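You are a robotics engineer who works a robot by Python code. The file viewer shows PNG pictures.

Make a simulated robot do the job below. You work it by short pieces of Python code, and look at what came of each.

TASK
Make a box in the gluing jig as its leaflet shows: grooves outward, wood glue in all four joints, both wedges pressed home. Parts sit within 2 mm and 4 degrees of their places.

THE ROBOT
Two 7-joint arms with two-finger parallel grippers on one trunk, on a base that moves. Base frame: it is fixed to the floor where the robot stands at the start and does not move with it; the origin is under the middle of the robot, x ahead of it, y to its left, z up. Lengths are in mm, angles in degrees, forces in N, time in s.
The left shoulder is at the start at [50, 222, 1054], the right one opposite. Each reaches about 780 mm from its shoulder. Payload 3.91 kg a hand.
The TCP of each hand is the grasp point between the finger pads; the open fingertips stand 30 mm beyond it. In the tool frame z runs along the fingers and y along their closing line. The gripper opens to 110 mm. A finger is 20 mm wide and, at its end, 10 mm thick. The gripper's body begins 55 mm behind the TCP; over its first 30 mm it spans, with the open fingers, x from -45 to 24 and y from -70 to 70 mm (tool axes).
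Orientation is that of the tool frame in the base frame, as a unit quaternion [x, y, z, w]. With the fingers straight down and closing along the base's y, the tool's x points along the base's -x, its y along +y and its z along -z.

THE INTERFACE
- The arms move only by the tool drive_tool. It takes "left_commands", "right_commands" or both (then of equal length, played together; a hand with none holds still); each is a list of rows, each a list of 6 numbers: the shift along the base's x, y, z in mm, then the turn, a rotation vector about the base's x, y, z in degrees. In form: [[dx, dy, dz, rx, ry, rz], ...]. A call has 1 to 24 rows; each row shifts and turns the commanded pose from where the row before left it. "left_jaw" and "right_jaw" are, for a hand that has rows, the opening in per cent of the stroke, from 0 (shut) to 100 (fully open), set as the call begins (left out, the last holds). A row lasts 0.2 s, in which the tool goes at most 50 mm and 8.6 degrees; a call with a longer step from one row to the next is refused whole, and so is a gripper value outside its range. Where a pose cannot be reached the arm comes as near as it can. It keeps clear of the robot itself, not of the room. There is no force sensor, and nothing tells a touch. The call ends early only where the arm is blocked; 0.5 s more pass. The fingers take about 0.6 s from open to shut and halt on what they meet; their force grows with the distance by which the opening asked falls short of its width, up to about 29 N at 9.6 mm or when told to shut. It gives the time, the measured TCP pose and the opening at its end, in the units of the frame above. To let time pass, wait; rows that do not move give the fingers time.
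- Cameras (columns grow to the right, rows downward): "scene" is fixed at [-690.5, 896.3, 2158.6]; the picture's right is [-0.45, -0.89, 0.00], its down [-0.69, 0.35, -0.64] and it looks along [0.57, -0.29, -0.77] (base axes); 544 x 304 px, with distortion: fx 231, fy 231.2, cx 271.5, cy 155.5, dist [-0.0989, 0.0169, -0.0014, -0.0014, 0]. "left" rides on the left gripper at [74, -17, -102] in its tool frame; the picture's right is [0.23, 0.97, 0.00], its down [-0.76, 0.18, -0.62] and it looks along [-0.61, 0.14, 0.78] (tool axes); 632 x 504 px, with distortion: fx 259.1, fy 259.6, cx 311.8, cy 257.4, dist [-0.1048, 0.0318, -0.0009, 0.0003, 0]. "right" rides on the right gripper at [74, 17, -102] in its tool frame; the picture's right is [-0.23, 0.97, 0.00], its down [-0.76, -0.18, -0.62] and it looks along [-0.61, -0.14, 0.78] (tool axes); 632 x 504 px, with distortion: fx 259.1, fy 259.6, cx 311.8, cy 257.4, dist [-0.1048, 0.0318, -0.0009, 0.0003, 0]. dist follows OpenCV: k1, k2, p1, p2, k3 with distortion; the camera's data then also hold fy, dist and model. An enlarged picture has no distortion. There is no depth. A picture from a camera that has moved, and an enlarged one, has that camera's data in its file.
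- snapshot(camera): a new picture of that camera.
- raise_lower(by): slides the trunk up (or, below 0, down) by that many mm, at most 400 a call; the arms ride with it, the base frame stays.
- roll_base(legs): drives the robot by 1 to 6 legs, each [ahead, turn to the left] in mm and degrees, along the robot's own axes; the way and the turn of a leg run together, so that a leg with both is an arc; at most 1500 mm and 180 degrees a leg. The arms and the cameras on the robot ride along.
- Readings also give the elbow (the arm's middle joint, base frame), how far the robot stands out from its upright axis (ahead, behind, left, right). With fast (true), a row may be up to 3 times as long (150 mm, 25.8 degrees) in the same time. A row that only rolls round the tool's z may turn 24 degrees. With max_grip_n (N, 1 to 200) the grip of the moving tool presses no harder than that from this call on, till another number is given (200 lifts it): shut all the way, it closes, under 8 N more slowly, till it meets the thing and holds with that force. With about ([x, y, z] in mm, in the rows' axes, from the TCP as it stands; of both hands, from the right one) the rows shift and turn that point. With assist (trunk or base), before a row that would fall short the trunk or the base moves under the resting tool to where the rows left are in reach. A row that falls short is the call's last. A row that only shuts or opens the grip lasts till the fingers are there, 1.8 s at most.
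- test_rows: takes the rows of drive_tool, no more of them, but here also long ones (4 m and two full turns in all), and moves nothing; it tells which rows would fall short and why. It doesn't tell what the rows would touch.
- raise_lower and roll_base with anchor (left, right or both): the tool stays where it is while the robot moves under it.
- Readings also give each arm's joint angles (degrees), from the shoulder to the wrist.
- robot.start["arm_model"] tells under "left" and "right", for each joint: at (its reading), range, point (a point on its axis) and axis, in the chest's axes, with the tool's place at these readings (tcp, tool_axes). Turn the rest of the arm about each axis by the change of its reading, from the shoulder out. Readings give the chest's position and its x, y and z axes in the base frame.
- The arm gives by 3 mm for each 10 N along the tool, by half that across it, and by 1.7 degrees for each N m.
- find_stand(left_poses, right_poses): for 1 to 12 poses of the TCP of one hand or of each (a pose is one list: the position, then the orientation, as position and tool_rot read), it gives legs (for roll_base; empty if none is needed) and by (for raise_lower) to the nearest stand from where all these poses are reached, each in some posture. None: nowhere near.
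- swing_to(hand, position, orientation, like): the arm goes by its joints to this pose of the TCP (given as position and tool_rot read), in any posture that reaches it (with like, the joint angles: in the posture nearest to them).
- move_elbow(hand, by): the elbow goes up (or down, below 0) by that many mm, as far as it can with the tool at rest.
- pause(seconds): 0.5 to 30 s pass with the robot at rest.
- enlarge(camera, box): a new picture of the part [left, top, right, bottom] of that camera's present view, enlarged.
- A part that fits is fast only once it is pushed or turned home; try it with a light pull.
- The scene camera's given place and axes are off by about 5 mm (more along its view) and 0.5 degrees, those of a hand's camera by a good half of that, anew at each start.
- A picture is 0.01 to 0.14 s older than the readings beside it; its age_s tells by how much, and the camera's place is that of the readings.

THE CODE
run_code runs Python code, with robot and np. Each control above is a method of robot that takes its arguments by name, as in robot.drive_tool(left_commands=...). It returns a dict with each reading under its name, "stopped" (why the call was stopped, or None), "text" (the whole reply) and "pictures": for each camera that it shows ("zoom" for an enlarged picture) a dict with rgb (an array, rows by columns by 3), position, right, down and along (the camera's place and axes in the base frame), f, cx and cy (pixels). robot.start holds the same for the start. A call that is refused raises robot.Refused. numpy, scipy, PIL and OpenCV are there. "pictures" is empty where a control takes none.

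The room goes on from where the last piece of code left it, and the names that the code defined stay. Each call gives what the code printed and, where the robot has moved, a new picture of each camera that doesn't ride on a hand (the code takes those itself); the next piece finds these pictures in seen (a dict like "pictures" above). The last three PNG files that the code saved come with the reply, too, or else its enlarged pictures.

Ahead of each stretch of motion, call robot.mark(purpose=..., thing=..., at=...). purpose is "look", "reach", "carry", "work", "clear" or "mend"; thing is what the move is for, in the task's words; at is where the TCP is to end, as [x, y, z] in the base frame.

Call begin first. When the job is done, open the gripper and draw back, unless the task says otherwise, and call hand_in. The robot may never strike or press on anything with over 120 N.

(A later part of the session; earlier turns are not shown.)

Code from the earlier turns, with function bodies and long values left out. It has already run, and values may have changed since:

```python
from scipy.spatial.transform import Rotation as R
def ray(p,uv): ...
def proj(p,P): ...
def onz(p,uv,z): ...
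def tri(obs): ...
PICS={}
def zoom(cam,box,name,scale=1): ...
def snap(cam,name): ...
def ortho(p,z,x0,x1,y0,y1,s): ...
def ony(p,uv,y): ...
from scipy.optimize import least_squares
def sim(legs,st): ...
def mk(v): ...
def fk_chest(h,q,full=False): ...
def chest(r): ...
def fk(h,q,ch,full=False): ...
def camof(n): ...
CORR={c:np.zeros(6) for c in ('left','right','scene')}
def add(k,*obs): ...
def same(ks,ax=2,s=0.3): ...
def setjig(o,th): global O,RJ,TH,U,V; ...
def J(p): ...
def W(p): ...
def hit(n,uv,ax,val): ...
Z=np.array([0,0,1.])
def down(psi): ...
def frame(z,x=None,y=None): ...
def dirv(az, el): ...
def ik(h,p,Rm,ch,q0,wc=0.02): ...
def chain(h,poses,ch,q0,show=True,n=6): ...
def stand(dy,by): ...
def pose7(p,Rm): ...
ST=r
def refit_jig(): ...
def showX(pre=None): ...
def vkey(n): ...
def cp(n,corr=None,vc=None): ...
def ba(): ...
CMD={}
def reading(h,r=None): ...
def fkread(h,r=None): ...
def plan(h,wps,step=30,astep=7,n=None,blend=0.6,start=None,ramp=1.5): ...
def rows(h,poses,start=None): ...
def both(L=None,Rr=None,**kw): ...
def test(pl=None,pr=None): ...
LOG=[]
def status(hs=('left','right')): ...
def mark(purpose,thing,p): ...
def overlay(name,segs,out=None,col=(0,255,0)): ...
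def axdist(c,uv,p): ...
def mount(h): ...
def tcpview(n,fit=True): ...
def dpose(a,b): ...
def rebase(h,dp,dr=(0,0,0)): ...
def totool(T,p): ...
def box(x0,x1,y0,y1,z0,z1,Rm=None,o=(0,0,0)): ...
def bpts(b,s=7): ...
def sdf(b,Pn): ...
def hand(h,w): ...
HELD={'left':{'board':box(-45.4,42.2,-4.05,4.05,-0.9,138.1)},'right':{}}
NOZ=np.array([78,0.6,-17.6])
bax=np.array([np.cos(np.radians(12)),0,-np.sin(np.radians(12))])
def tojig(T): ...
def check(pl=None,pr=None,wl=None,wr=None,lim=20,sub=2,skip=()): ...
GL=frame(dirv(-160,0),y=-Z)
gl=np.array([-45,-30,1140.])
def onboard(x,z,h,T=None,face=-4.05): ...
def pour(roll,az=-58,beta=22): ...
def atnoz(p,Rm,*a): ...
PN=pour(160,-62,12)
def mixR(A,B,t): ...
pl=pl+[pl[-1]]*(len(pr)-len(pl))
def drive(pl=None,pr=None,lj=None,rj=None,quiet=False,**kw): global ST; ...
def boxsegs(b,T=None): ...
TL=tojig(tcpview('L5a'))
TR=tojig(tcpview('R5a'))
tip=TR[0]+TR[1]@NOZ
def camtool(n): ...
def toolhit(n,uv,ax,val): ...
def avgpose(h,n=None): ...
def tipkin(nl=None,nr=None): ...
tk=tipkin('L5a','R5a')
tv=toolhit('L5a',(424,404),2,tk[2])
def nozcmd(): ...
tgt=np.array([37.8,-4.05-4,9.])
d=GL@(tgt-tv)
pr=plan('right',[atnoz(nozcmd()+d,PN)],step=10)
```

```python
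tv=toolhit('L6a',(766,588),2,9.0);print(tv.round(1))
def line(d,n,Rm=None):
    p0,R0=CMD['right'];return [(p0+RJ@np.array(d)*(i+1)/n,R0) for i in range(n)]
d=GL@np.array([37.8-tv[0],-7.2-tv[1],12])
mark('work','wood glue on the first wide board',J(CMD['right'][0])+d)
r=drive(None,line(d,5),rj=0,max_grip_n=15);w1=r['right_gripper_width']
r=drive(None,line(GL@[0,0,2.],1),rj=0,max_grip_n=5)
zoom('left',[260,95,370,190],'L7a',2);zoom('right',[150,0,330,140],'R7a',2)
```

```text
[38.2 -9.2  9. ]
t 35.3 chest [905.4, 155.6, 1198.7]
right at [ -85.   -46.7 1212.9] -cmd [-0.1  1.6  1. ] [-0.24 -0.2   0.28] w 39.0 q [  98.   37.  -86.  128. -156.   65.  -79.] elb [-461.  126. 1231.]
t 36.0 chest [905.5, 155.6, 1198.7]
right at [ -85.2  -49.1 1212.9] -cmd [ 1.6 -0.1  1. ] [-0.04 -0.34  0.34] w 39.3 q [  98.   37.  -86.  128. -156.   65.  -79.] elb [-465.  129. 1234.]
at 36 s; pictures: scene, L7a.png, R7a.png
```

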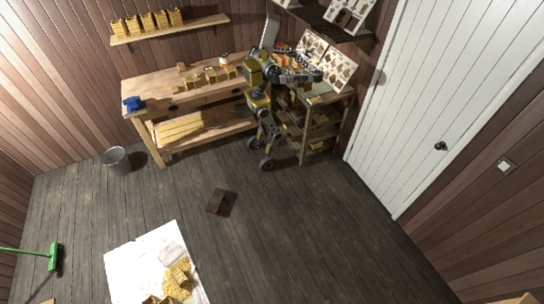

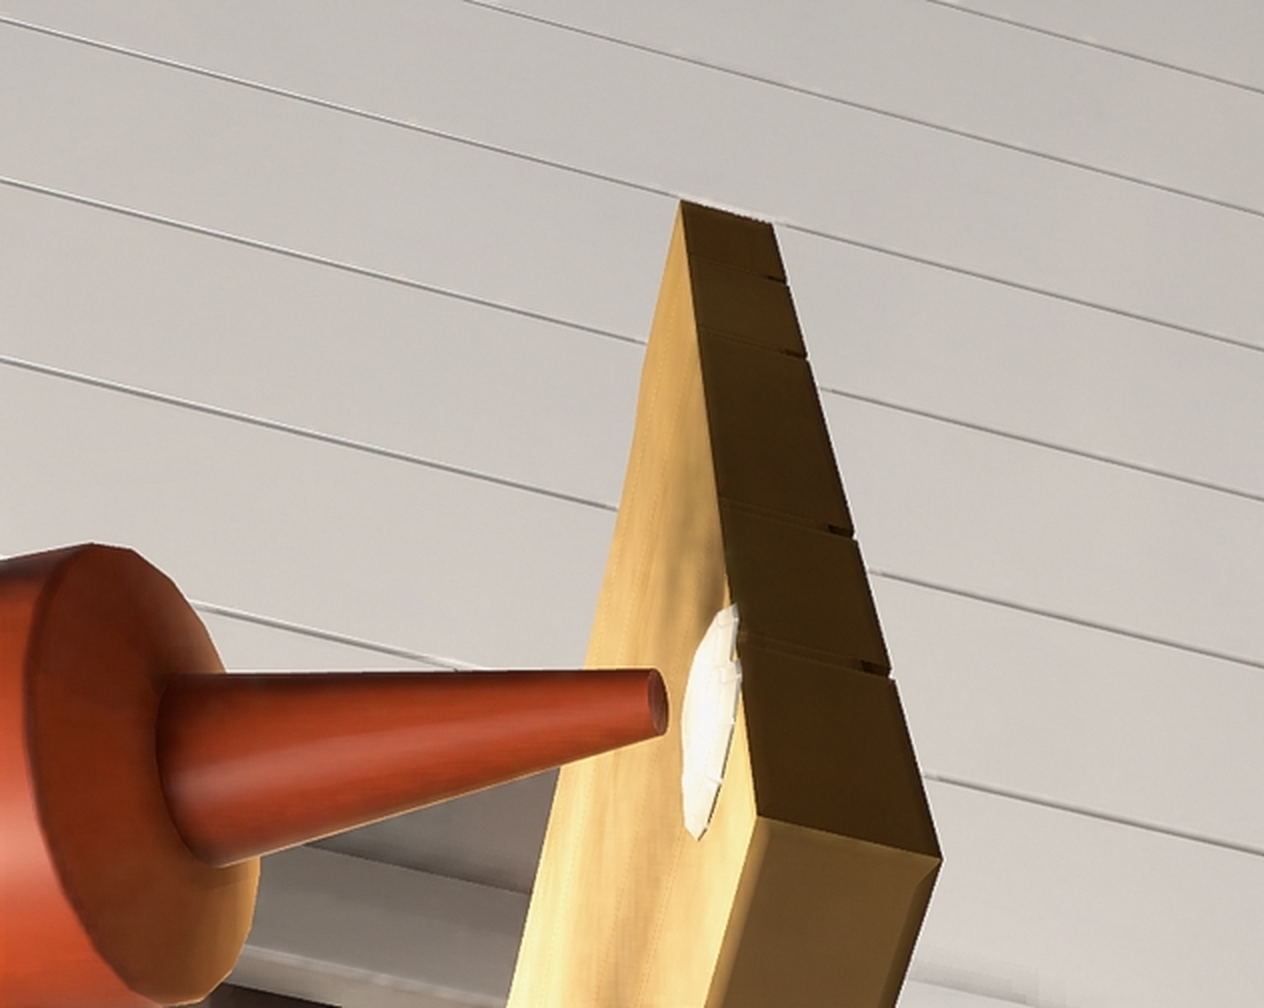

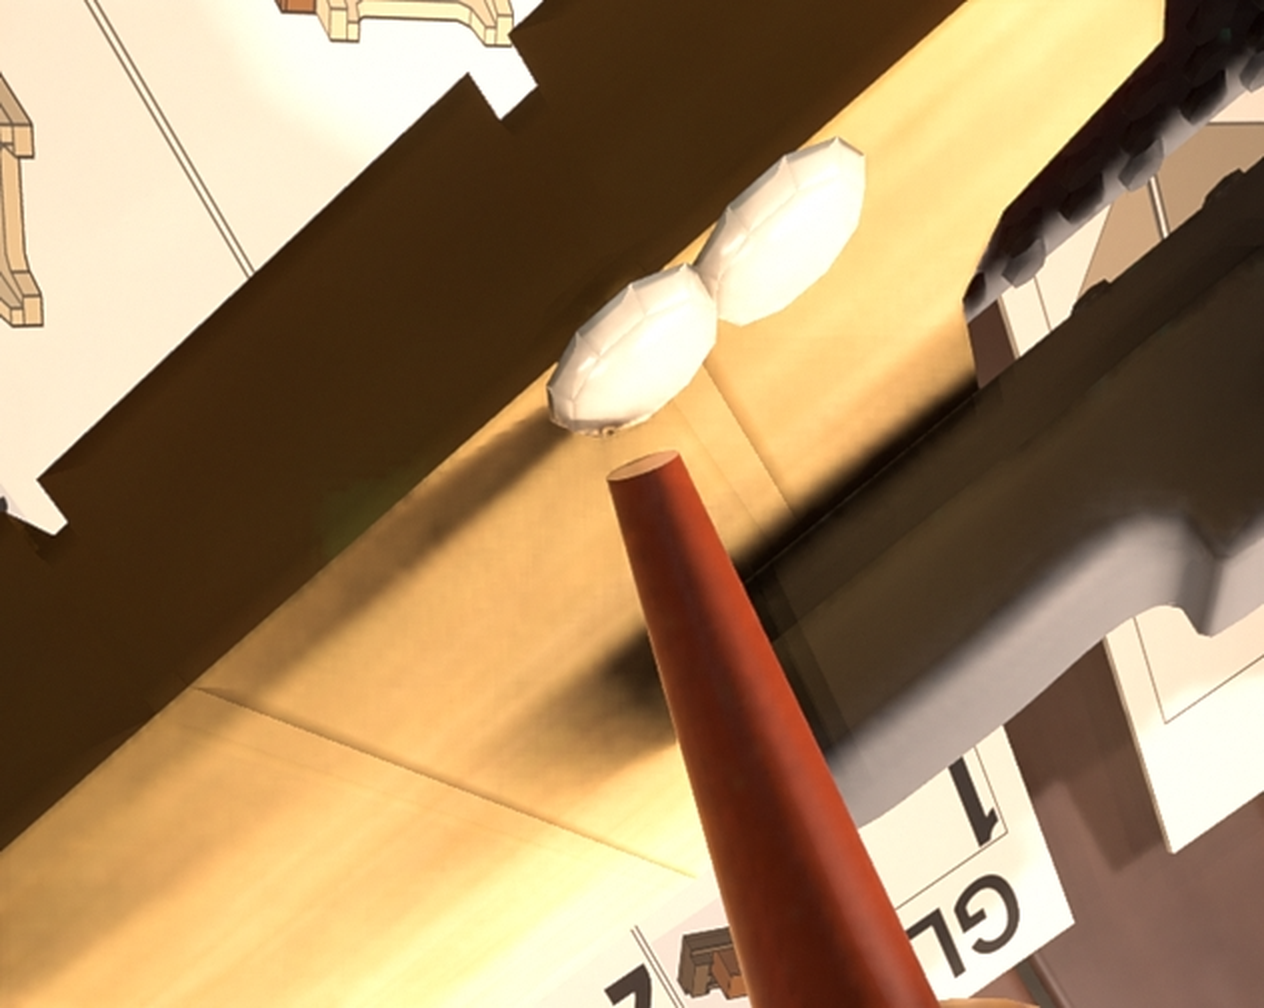

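```python
tk=tipkin('L7a','R7a');tv=toolhit('L7a',(657,702),2,23.0);print(tk.round(1),tv.round(1))
print('blob',[toolhit('L7a',uv,1,-3.8).round(1) for uv in [(699,838),(736,604),(738,715)]])
def bead(dz,dx=0,dy=0,speed=13.,F=15,G=None):
    G=GL if G is None else G
    n=int(round(abs(dz)/speed/0.2));d=G@np.array([dx,dy,dz]);ps=line(d,n+1)
    for i in range(0,n,24): drive(None,ps[i:min(i+24,n)],rj=0,max_grip_n=F,quiet=True)
    drive(None,ps[n:],rj=0,max_grip_n=5)
mark('work','wood glue on the first wide board',J(CMD['right'][0])+GL@[0,0,56])
bead(56,37.8-tv[0],-7.5-tv[1])
zoom('left',[270,95,370,185],'L8a',2);zoom('right',[120,0,360,170],'R8a',2)
print(tipkin('L8a','R8a').round(1))
```

```text
[36.7 -6.2 22.4] [38.1 -6.5 23. ]
blob [array([35.1, -3.8, 14.4]), array([43.2, -3.8, 23.8]), array([41.8, -3.8, 11.9])]
t 41.6 chest [905.4, 155.6, 1198.7]
right at [-140.   -70.1 1214.4] -cmd [-0.7 -1.7  1.4] [-0.04 -0.34  0.34] w 39.4 q [  97.   48.  -86.  128. -152.   54.  -84.] elb [-506.  164. 1226.]
[35.1 -8.1 80.7]
at 42 s; pictures: scene, L8a.png, R8a.png
```

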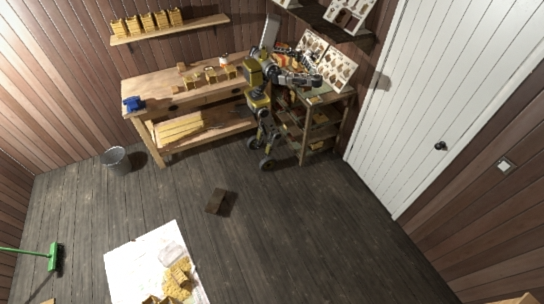

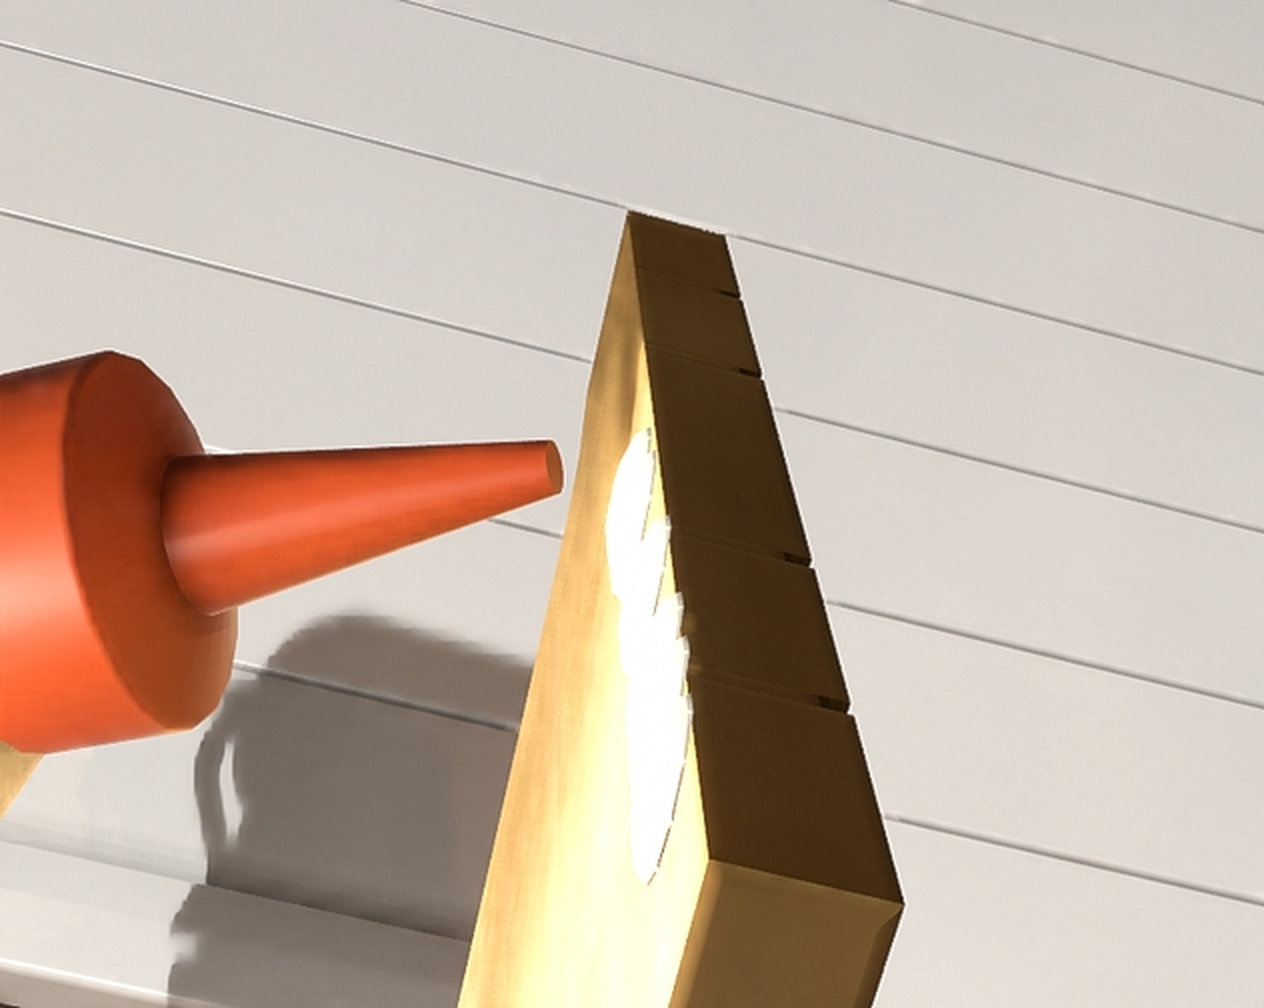

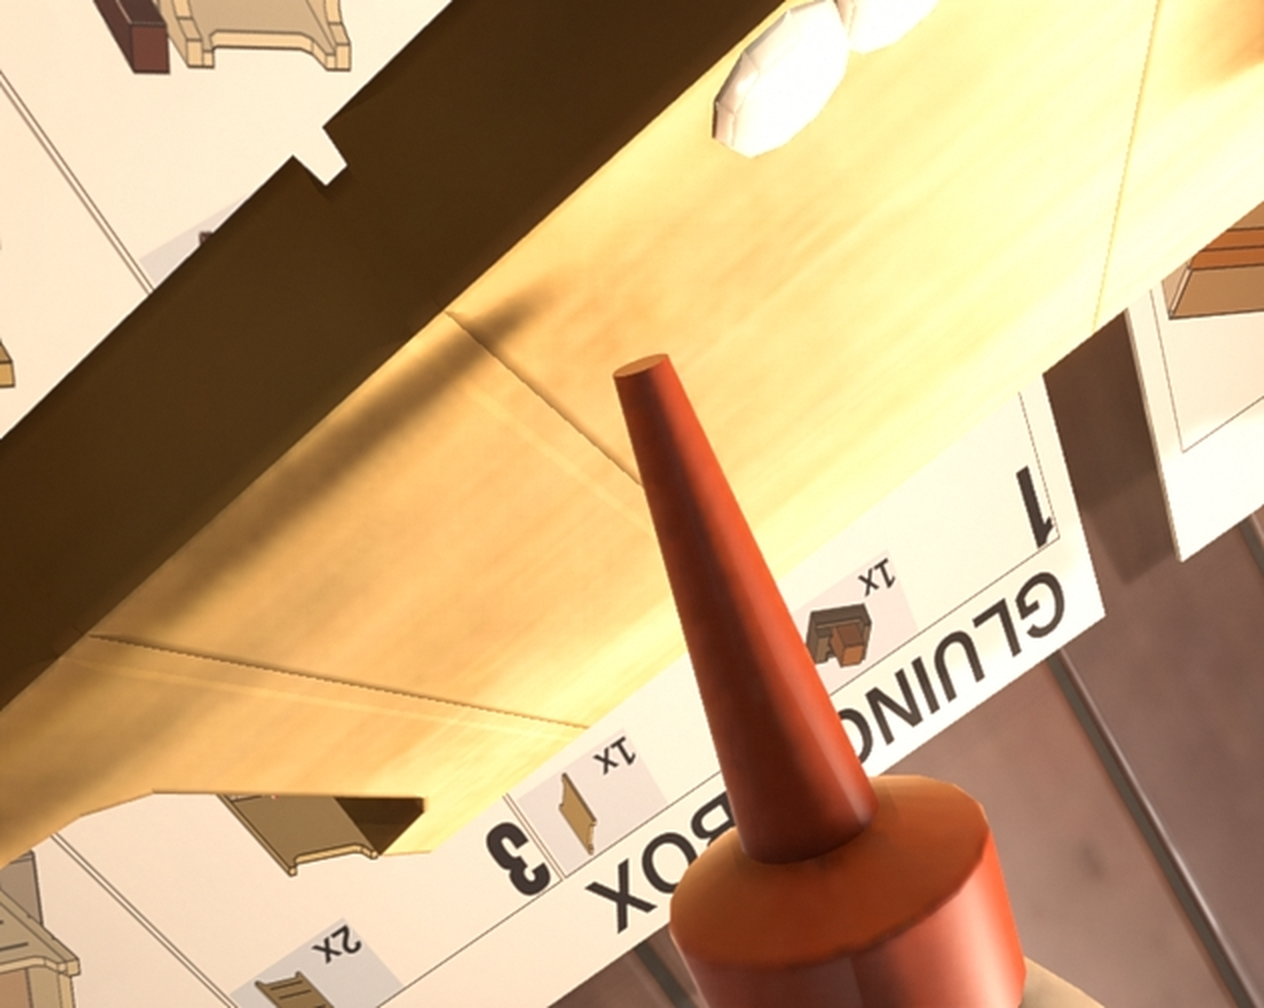

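```python
tv=toolhit('L8a',(554,466),2,80.0);print(tv.round(1))
mark('work','wood glue on the first wide board',J(CMD['right'][0])+GL@[0,0,52])
bead(52,38.0-tv[0],-7.5-tv[1],speed=12)
zoom('left',[270,95,370,185],'L9a',2);zoom('right',[120,0,400,170],'R9a',2)
print(tipkin('L9a','R9a').round(1))
```

```text
[36.2 -8.3 80. ]
t 47.0 chest [905.4, 155.6, 1198.7]
right at [-188.5  -84.6 1214. ] -cmd [ 0.3 -0.1  1.9] [-0.04 -0.34  0.34] w 39.2 q [  97.   57.  -86.  126. -148.   45.  -90.] elb [-539.  198. 1220.]
[ 38.5  -7.7 132.3]
at 47 s; pictures: scene, L9a.png, R9a.png
```

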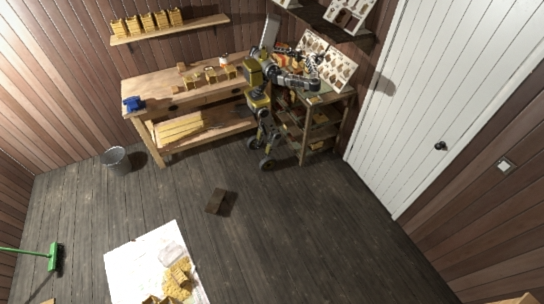

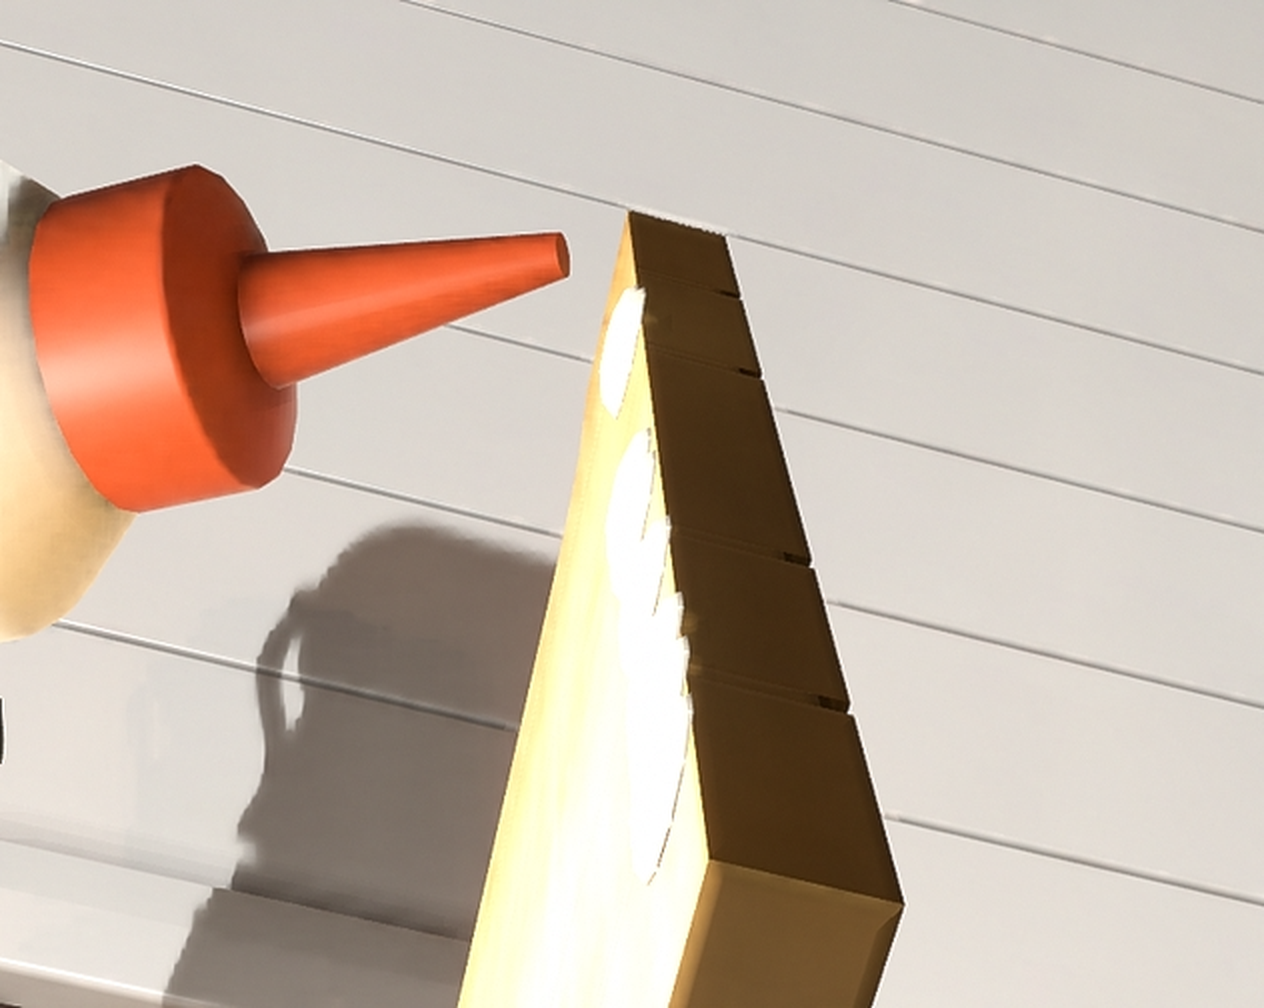

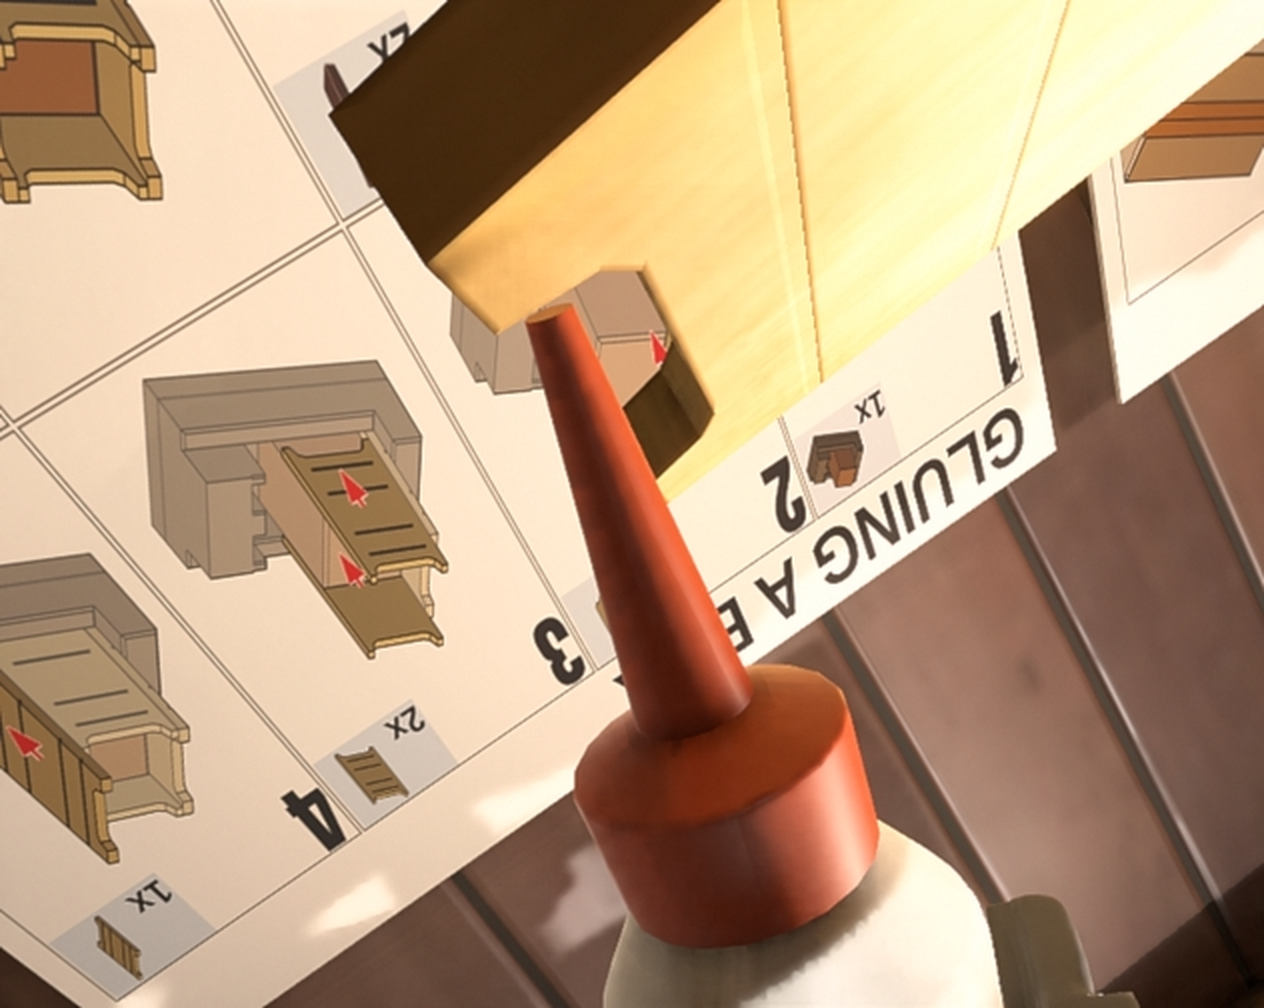

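```python
tv=toolhit('L9a',(562,255),2,132.0);print(tv.round(1))
print('blob ends',[toolhit('L9a',uv,0,42.5).round(1) for uv in [(645,289),(651,428),(669,518),(682,594),(690,640)]],toolhit('L9a',(616,417),0,34.).round(1))
print(J(CMD['right'][0]).round(),nozcmd().round())
zoom('left',[295,105,345,185],'L9b',2)
zoom('left',[430,20,632,260],'L9c',2)
zoom('scene',[285,55,345,100],'S9',2)
```

```text
[ 39.5  -8.4 132. ]
blob ends [array([ 42.5,  -3.2, 108.7]), array([42.5, -4. , 66.8]), array([42.5, -3.6, 47.3]), array([42.5, -3.5, 33.4]), array([42.5, -3.4, 26. ])] [ 34.   -3.2 108.8]
[-189.  -85. 1212.] [-180.  -43. 1144.]
at 47 s; pictures: L9b.png, L9c.png, S9.png
```

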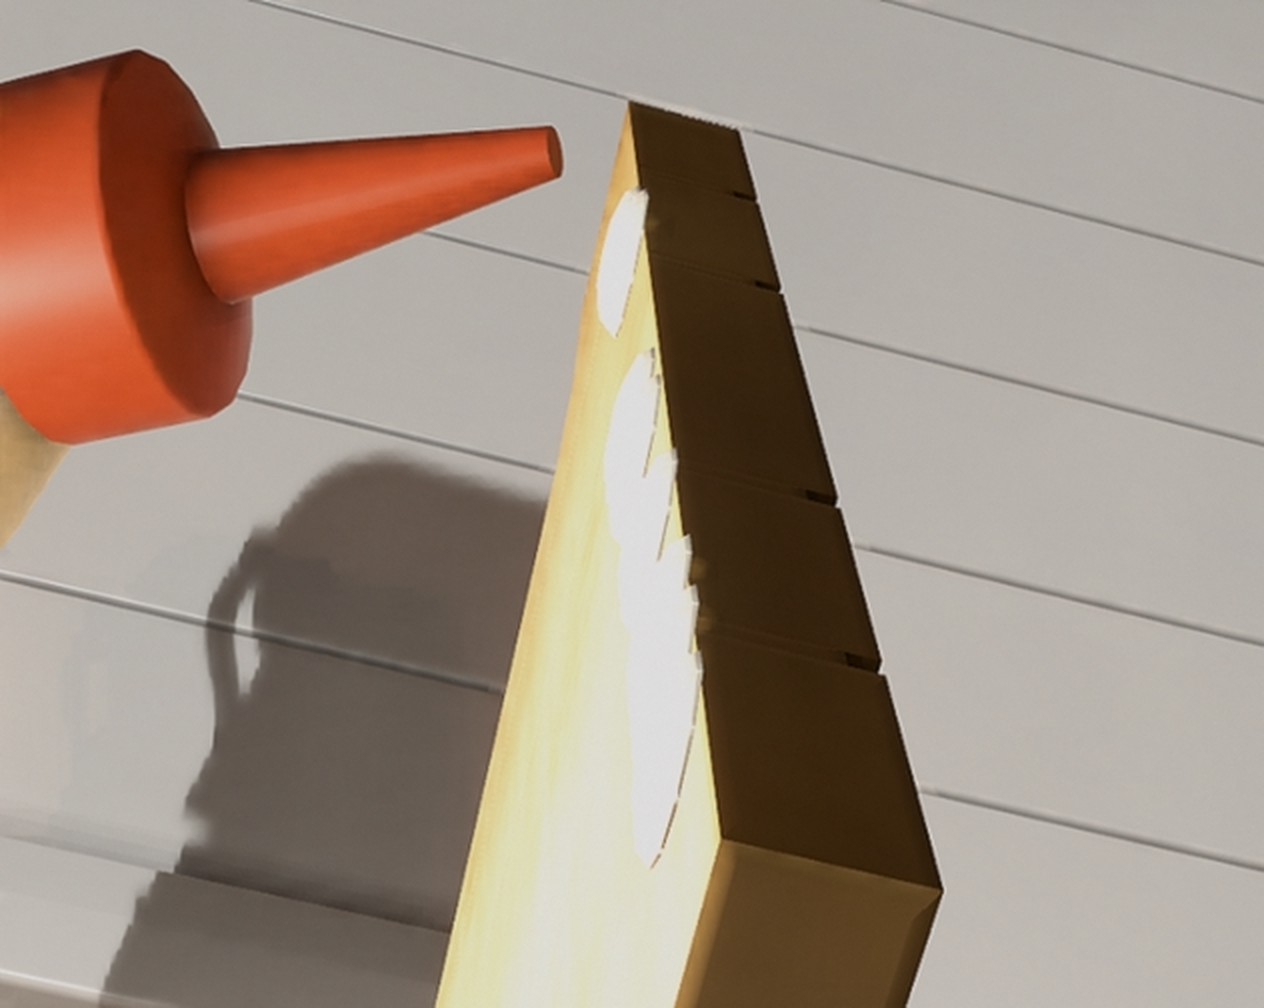

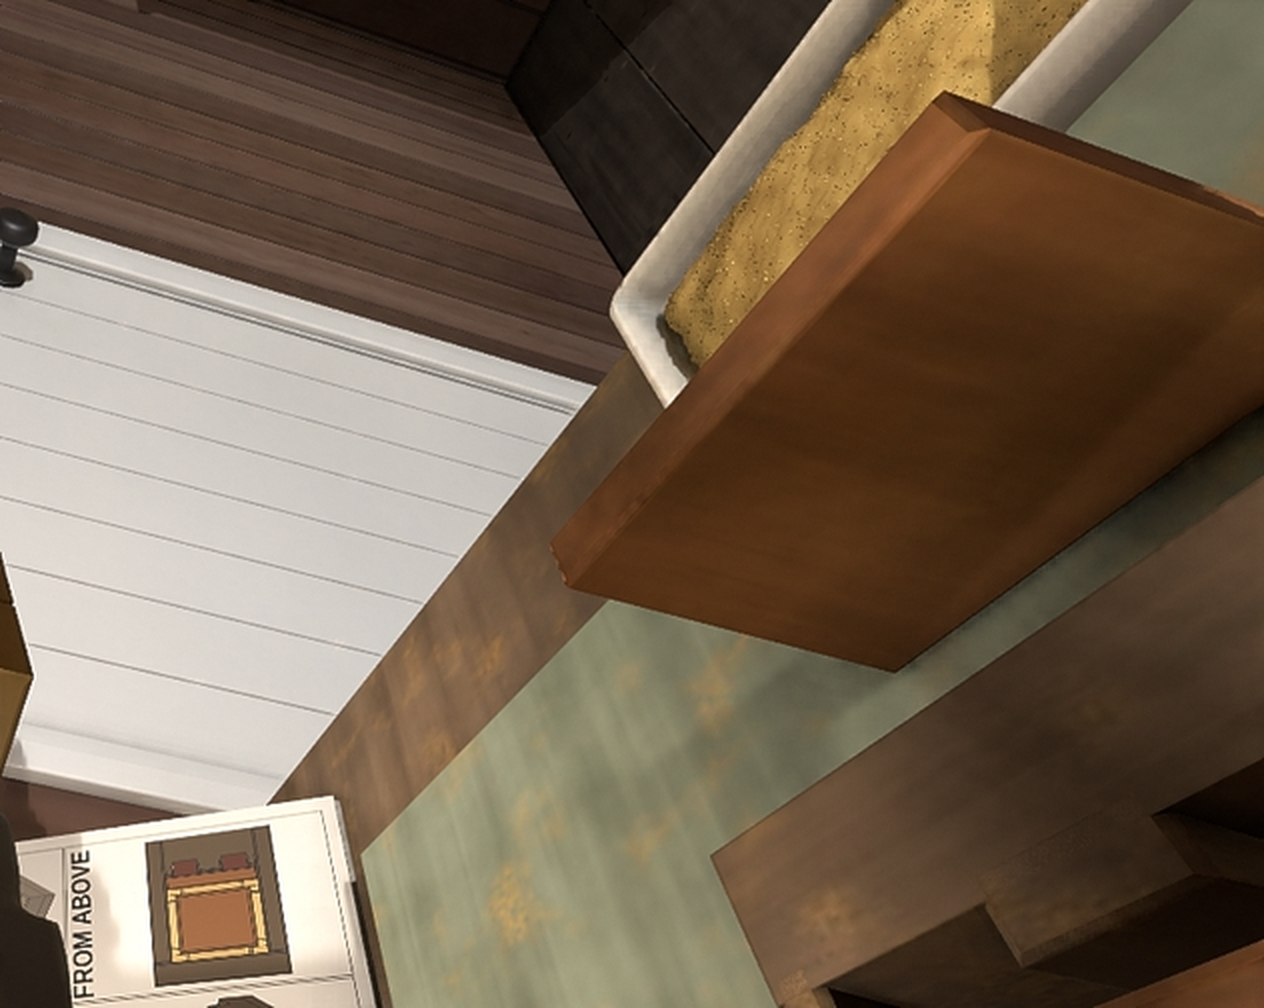

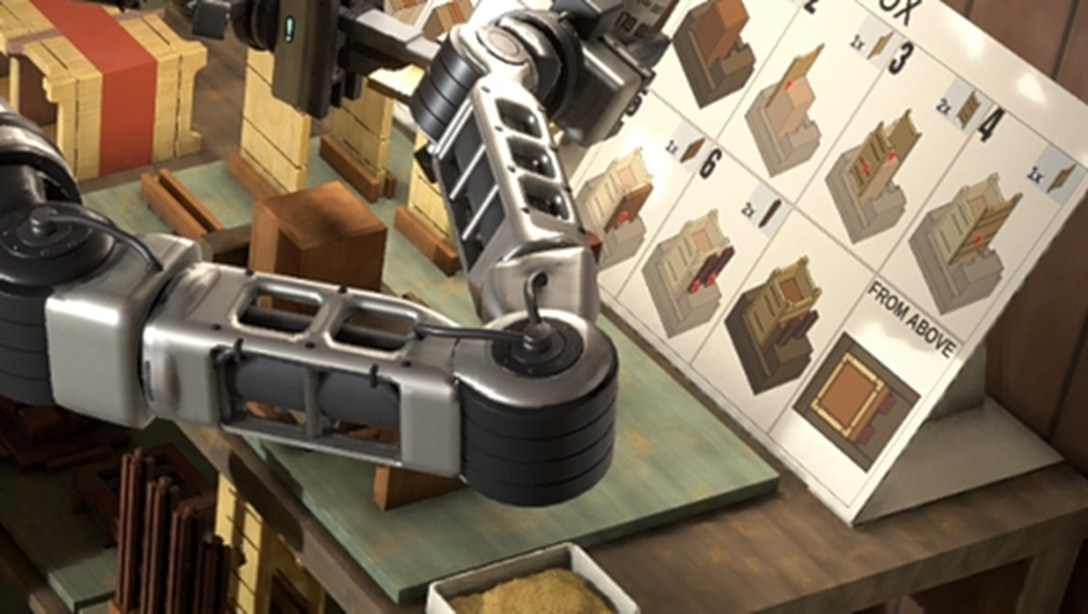

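```python
def bead(dz,dx=0,dy=0,speed=13.,F=15,G=None):
    G=GL if G is None else G
    n=int(round(abs(dz)/speed/0.2));d=G@np.array([dx,dy,dz]);ps=line(d,n+1)
    for i in range(0,n,24):
        r=drive(None,ps[i:min(i+24,n)],rj=0,max_grip_n=F,quiet=True);print('squeezed width',r['right_gripper_width'],r['t'])
    drive(None,ps[n:],rj=0,max_grip_n=5)
mark('mend','wood glue on the first wide board',J(CMD['right'][0])+GL@[0,0,-58])
bead(-58,-1.0,0.8,speed=17,F=22)
zoom('left',[295,105,345,185],'L10b',2);zoom('right',[0,0,330,200],'R10a',2)
print(tipkin('L10b','R10a').round(1))
```

```text
squeezed width 38.5 50.9
t 51.6 chest [905.4, 155.7, 1205.1]
right at [-132.1  -66.2 1212.9] -cmd [ 1.8 -0.5  1.6] [ 0.04 -0.37 -0.13] w 39.2 q [  96.   47.  -85.  129. -154.   57.  -83.] elb [-502.  155. 1227.]
[36.5 -6.2 72.6]
at 52 s; pictures: scene, L10b.png, R10a.png
```

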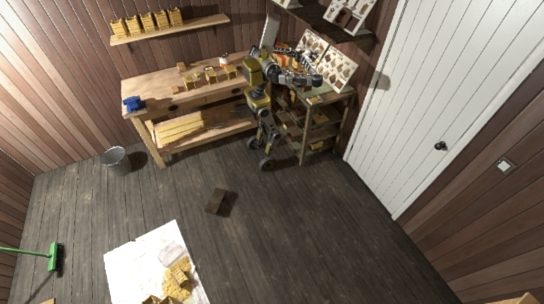

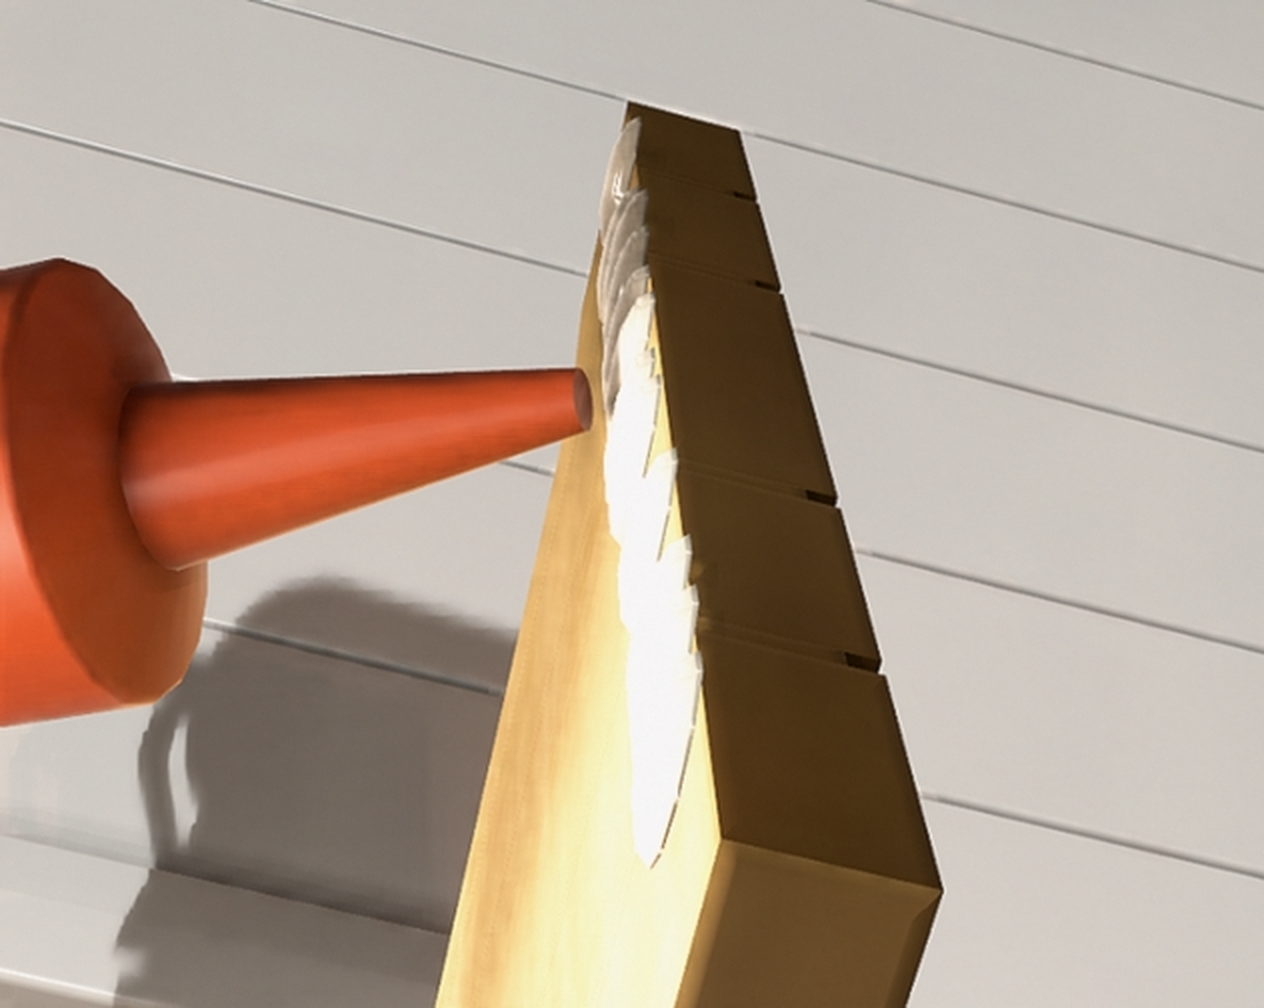

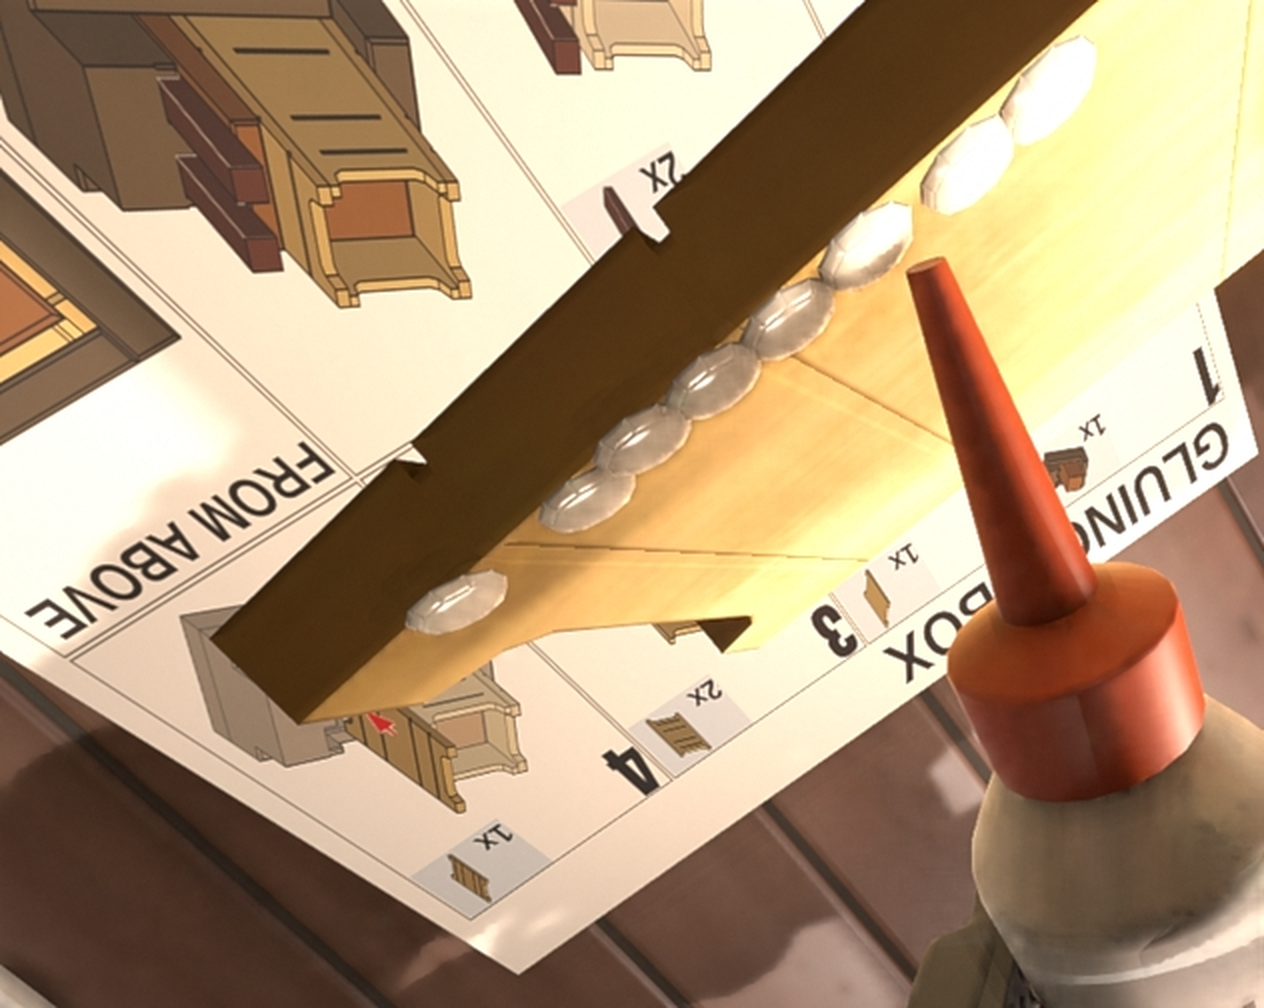

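```python
tv=toolhit('L10b',(583,400),2,73.0);print(tv.round(1))
def tipcmd(T=None):
    T=T or (gl,GL);return (nozcmd()-T[0])@T[1]
OFF=tv-tipcmd();print('seen - commanded',OFF.round(1))
PF=pour(160,-62,22)
def tipto(x,y,z,off=None,T=None):
    T=T or (gl,GL);return T[0]+T[1]@(np.array([x,y,z])-(OFF if off is None else off))
pr=plan('right',[atnoz(tipto(25,-22,82),mixR(PN,PF,.3)),atnoz(tipto(-30,-22,122),PF),atnoz(tipto(-41,-10,130),PF,10)],step=25);check(None,pr);test(None,pr)
mark('work','wood glue on the first wide board',J(pr[-1][0]))
drive(None,pr)
zoom('left',[270,110,370,230],'L11a',2);zoom('right',[120,0,420,190],'R11a',2)
print(tipkin('L11a','R11a').round(1))
```

```text
[37.9 -6.6 73. ]
seen - commanded [ 5.1 -3.1 -0.3]
clearance [((0.8, 0.5), ('R:noztip', 'L:board')), ((6.2, 0.5), ('R:noz', 'L:board')), ((9.0, 8.0), ('R:cam', 'L:board')), ((15.6, 0.5), ('R:cap', 'L:board'))]
8 rows: every row is in reach
t 53.7 chest [905.4, 155.7, 1205.1]
right at [-154.1 -169.2 1212.2] -cmd [1.1 0.  4.1] [-0.39 -0.12  0.08] w 39.2 q [ 100.   41.  -89.  102. -130.   43. -106.] elb [-476.  138. 1247.]
[-42.2 -11.  130.2]
at 54 s; pictures: scene, L11a.png, R11a.png
```

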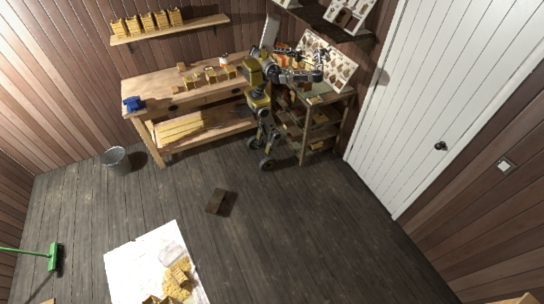

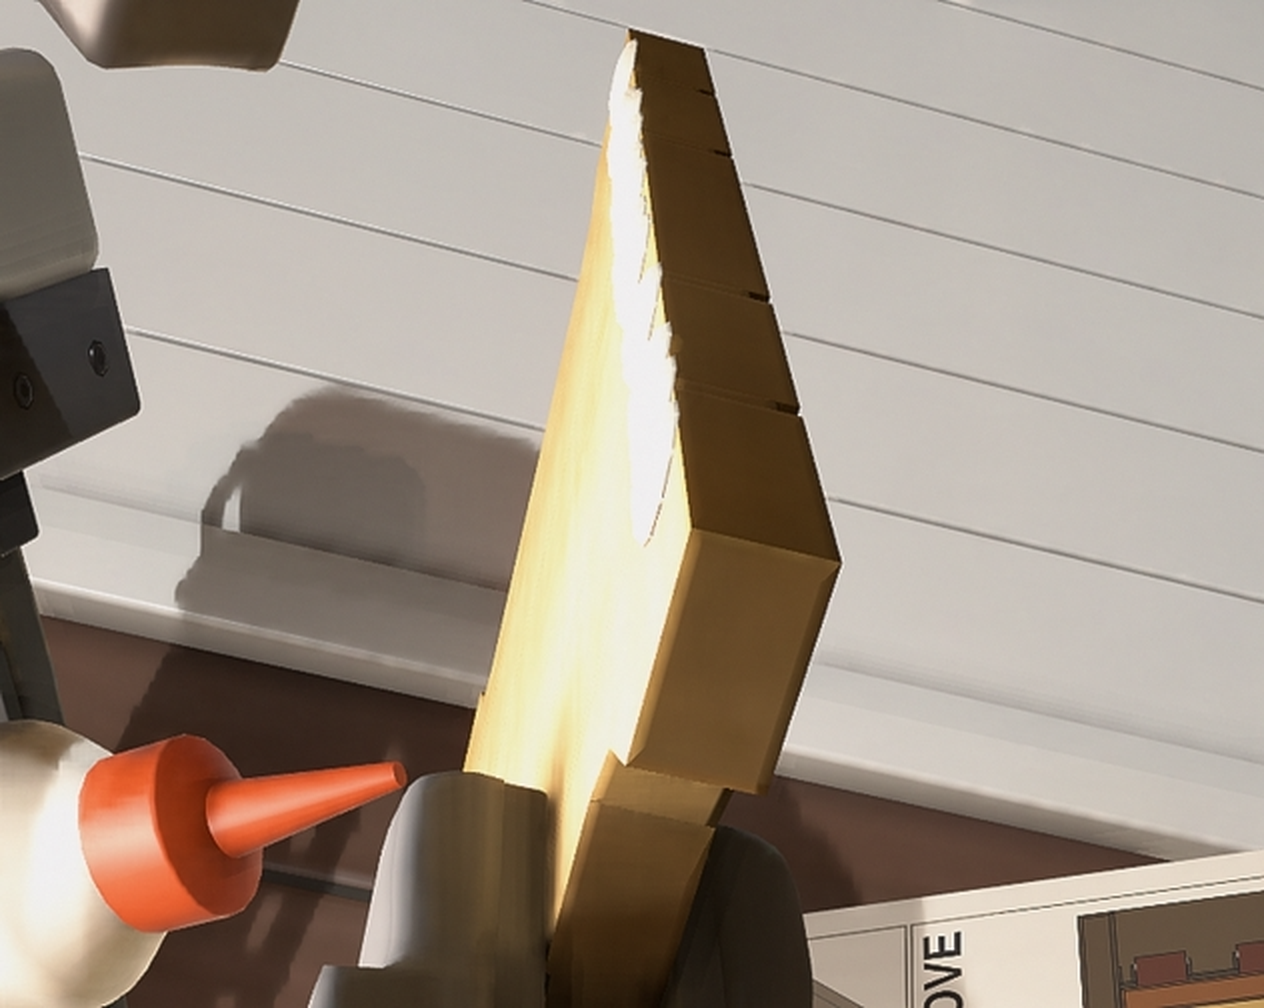

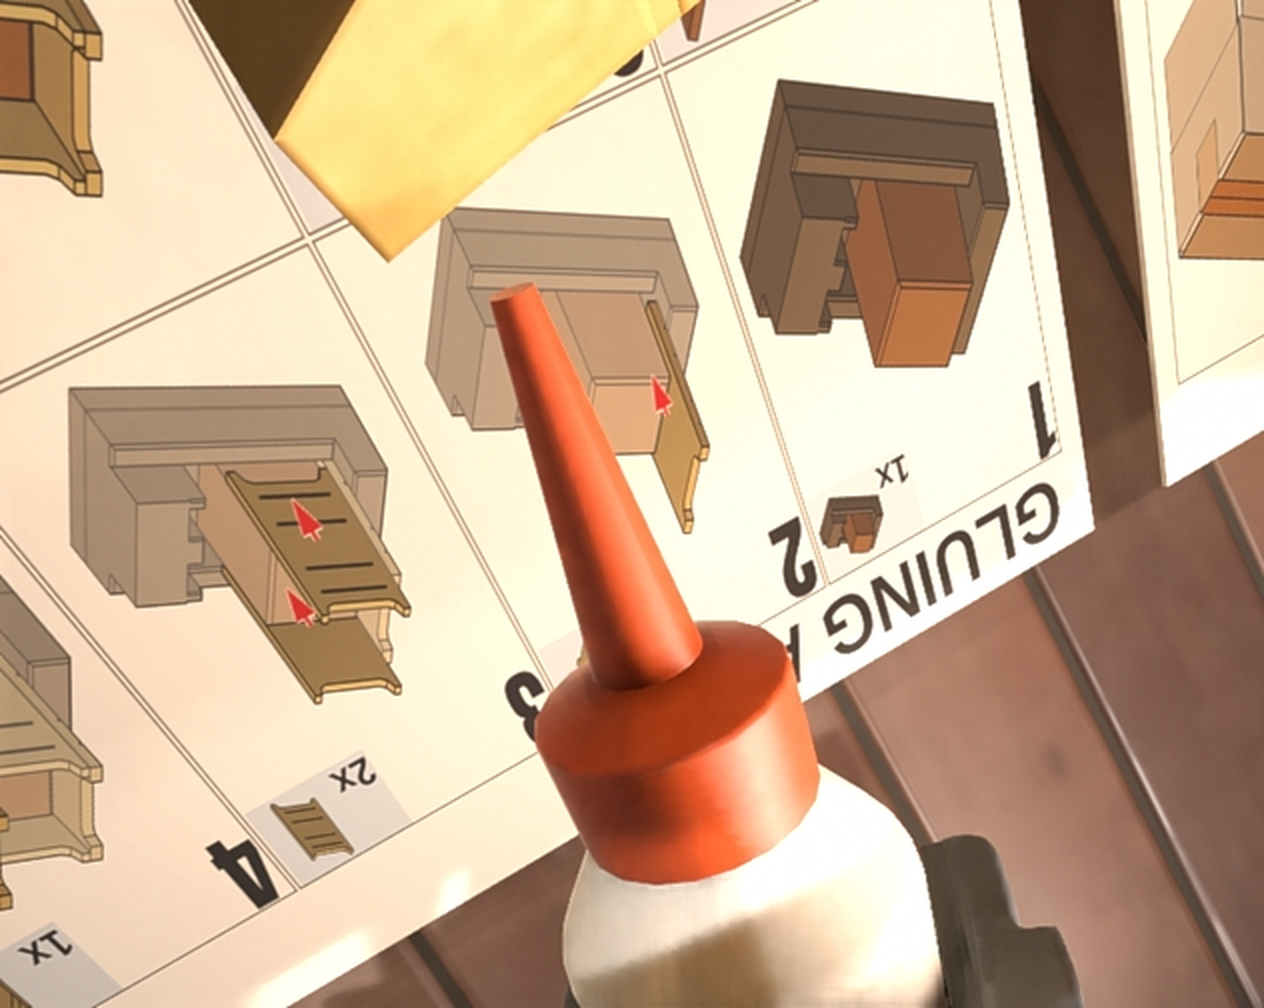

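```python
def reltip(nl,tipuv,nr,feats,edge=None,sk=2.0):
    TL=avgpose('left',nl);TR=avgpose('right',nr);Rr=TL[1].T@TR[1];t0=tipkin(nl,nr)
    cr=camtool(nr);cl=camtool(nl) if nl else None
    def f(t):
        o=list((t-t0)/sk)
        if tipuv is not None:o+=list(np.cross(t-cl['position'],ray(cl,tipuv))/.3)
        for uv,p in feats:
            q=(np.array(p)-t)@Rr+NOZ;o+=list(np.cross(q-cr['position'],ray(cr,uv))/.3)
        for uv,p in (edge or []):
            q=(np.array(p)-t)@Rr+NOZ;n=np.cross(Rr.T@Z,ray(cr,uv));o.append((q-cr['position'])@n/np.linalg.norm(n)/.3)
        return np.array(o)
    s=least_squares(f,t0);print('kin',t0.round(1),'fit',s.x.round(1),'res',np.abs(s.fun).max().round(1));return s.x
tv=reltip('L11a',(398,773),'R11a',[((391,262),(-45.4,-3.8,138.3)),((275,139),(-32,-3.8,138.3))],[((640,53),(-45.4,-3.8,100))])
print(toolhit('L11a',(398,773),2,130).round(1))
```

```text
kin [-42.2 -11.  130.2] fit [-41.4 -11.9 131.7] res 0.8
[-40.5 -12.1 130. ]
at 54 s; pictures: none, as the robot has not moved
```

```python
mark('work','wood glue on the first wide board',J(CMD['right'][0])+GL@[0,4.6,-43])
drive(None,line(GL@[0.2,4.6,0],2),quiet=True)
bead(-43,0,0,speed=16,F=22)
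zoom('left',[270,110,370,230],'L12a',2);zoom('right',[60,0,360,190],'R12a',2)
print(tipkin('L12a','R12a').round(1))
```

```text
squeezed width 38.9 57.5
t 58.1 chest [905.0, 157.1, 1205.6]
right at [-114.6 -156.4 1205.7] -cmd [ 0.2 -2.1  2.2] [-0.22 -0.28 -0.06] w 39.1 q [ 100.   36.  -89.  104. -135.   48.  -99.] elb [-457.  123. 1249.]
[-42.9  -5.4  88.7]
at 58 s; pictures: scene, L12a.png, R12a.png
```

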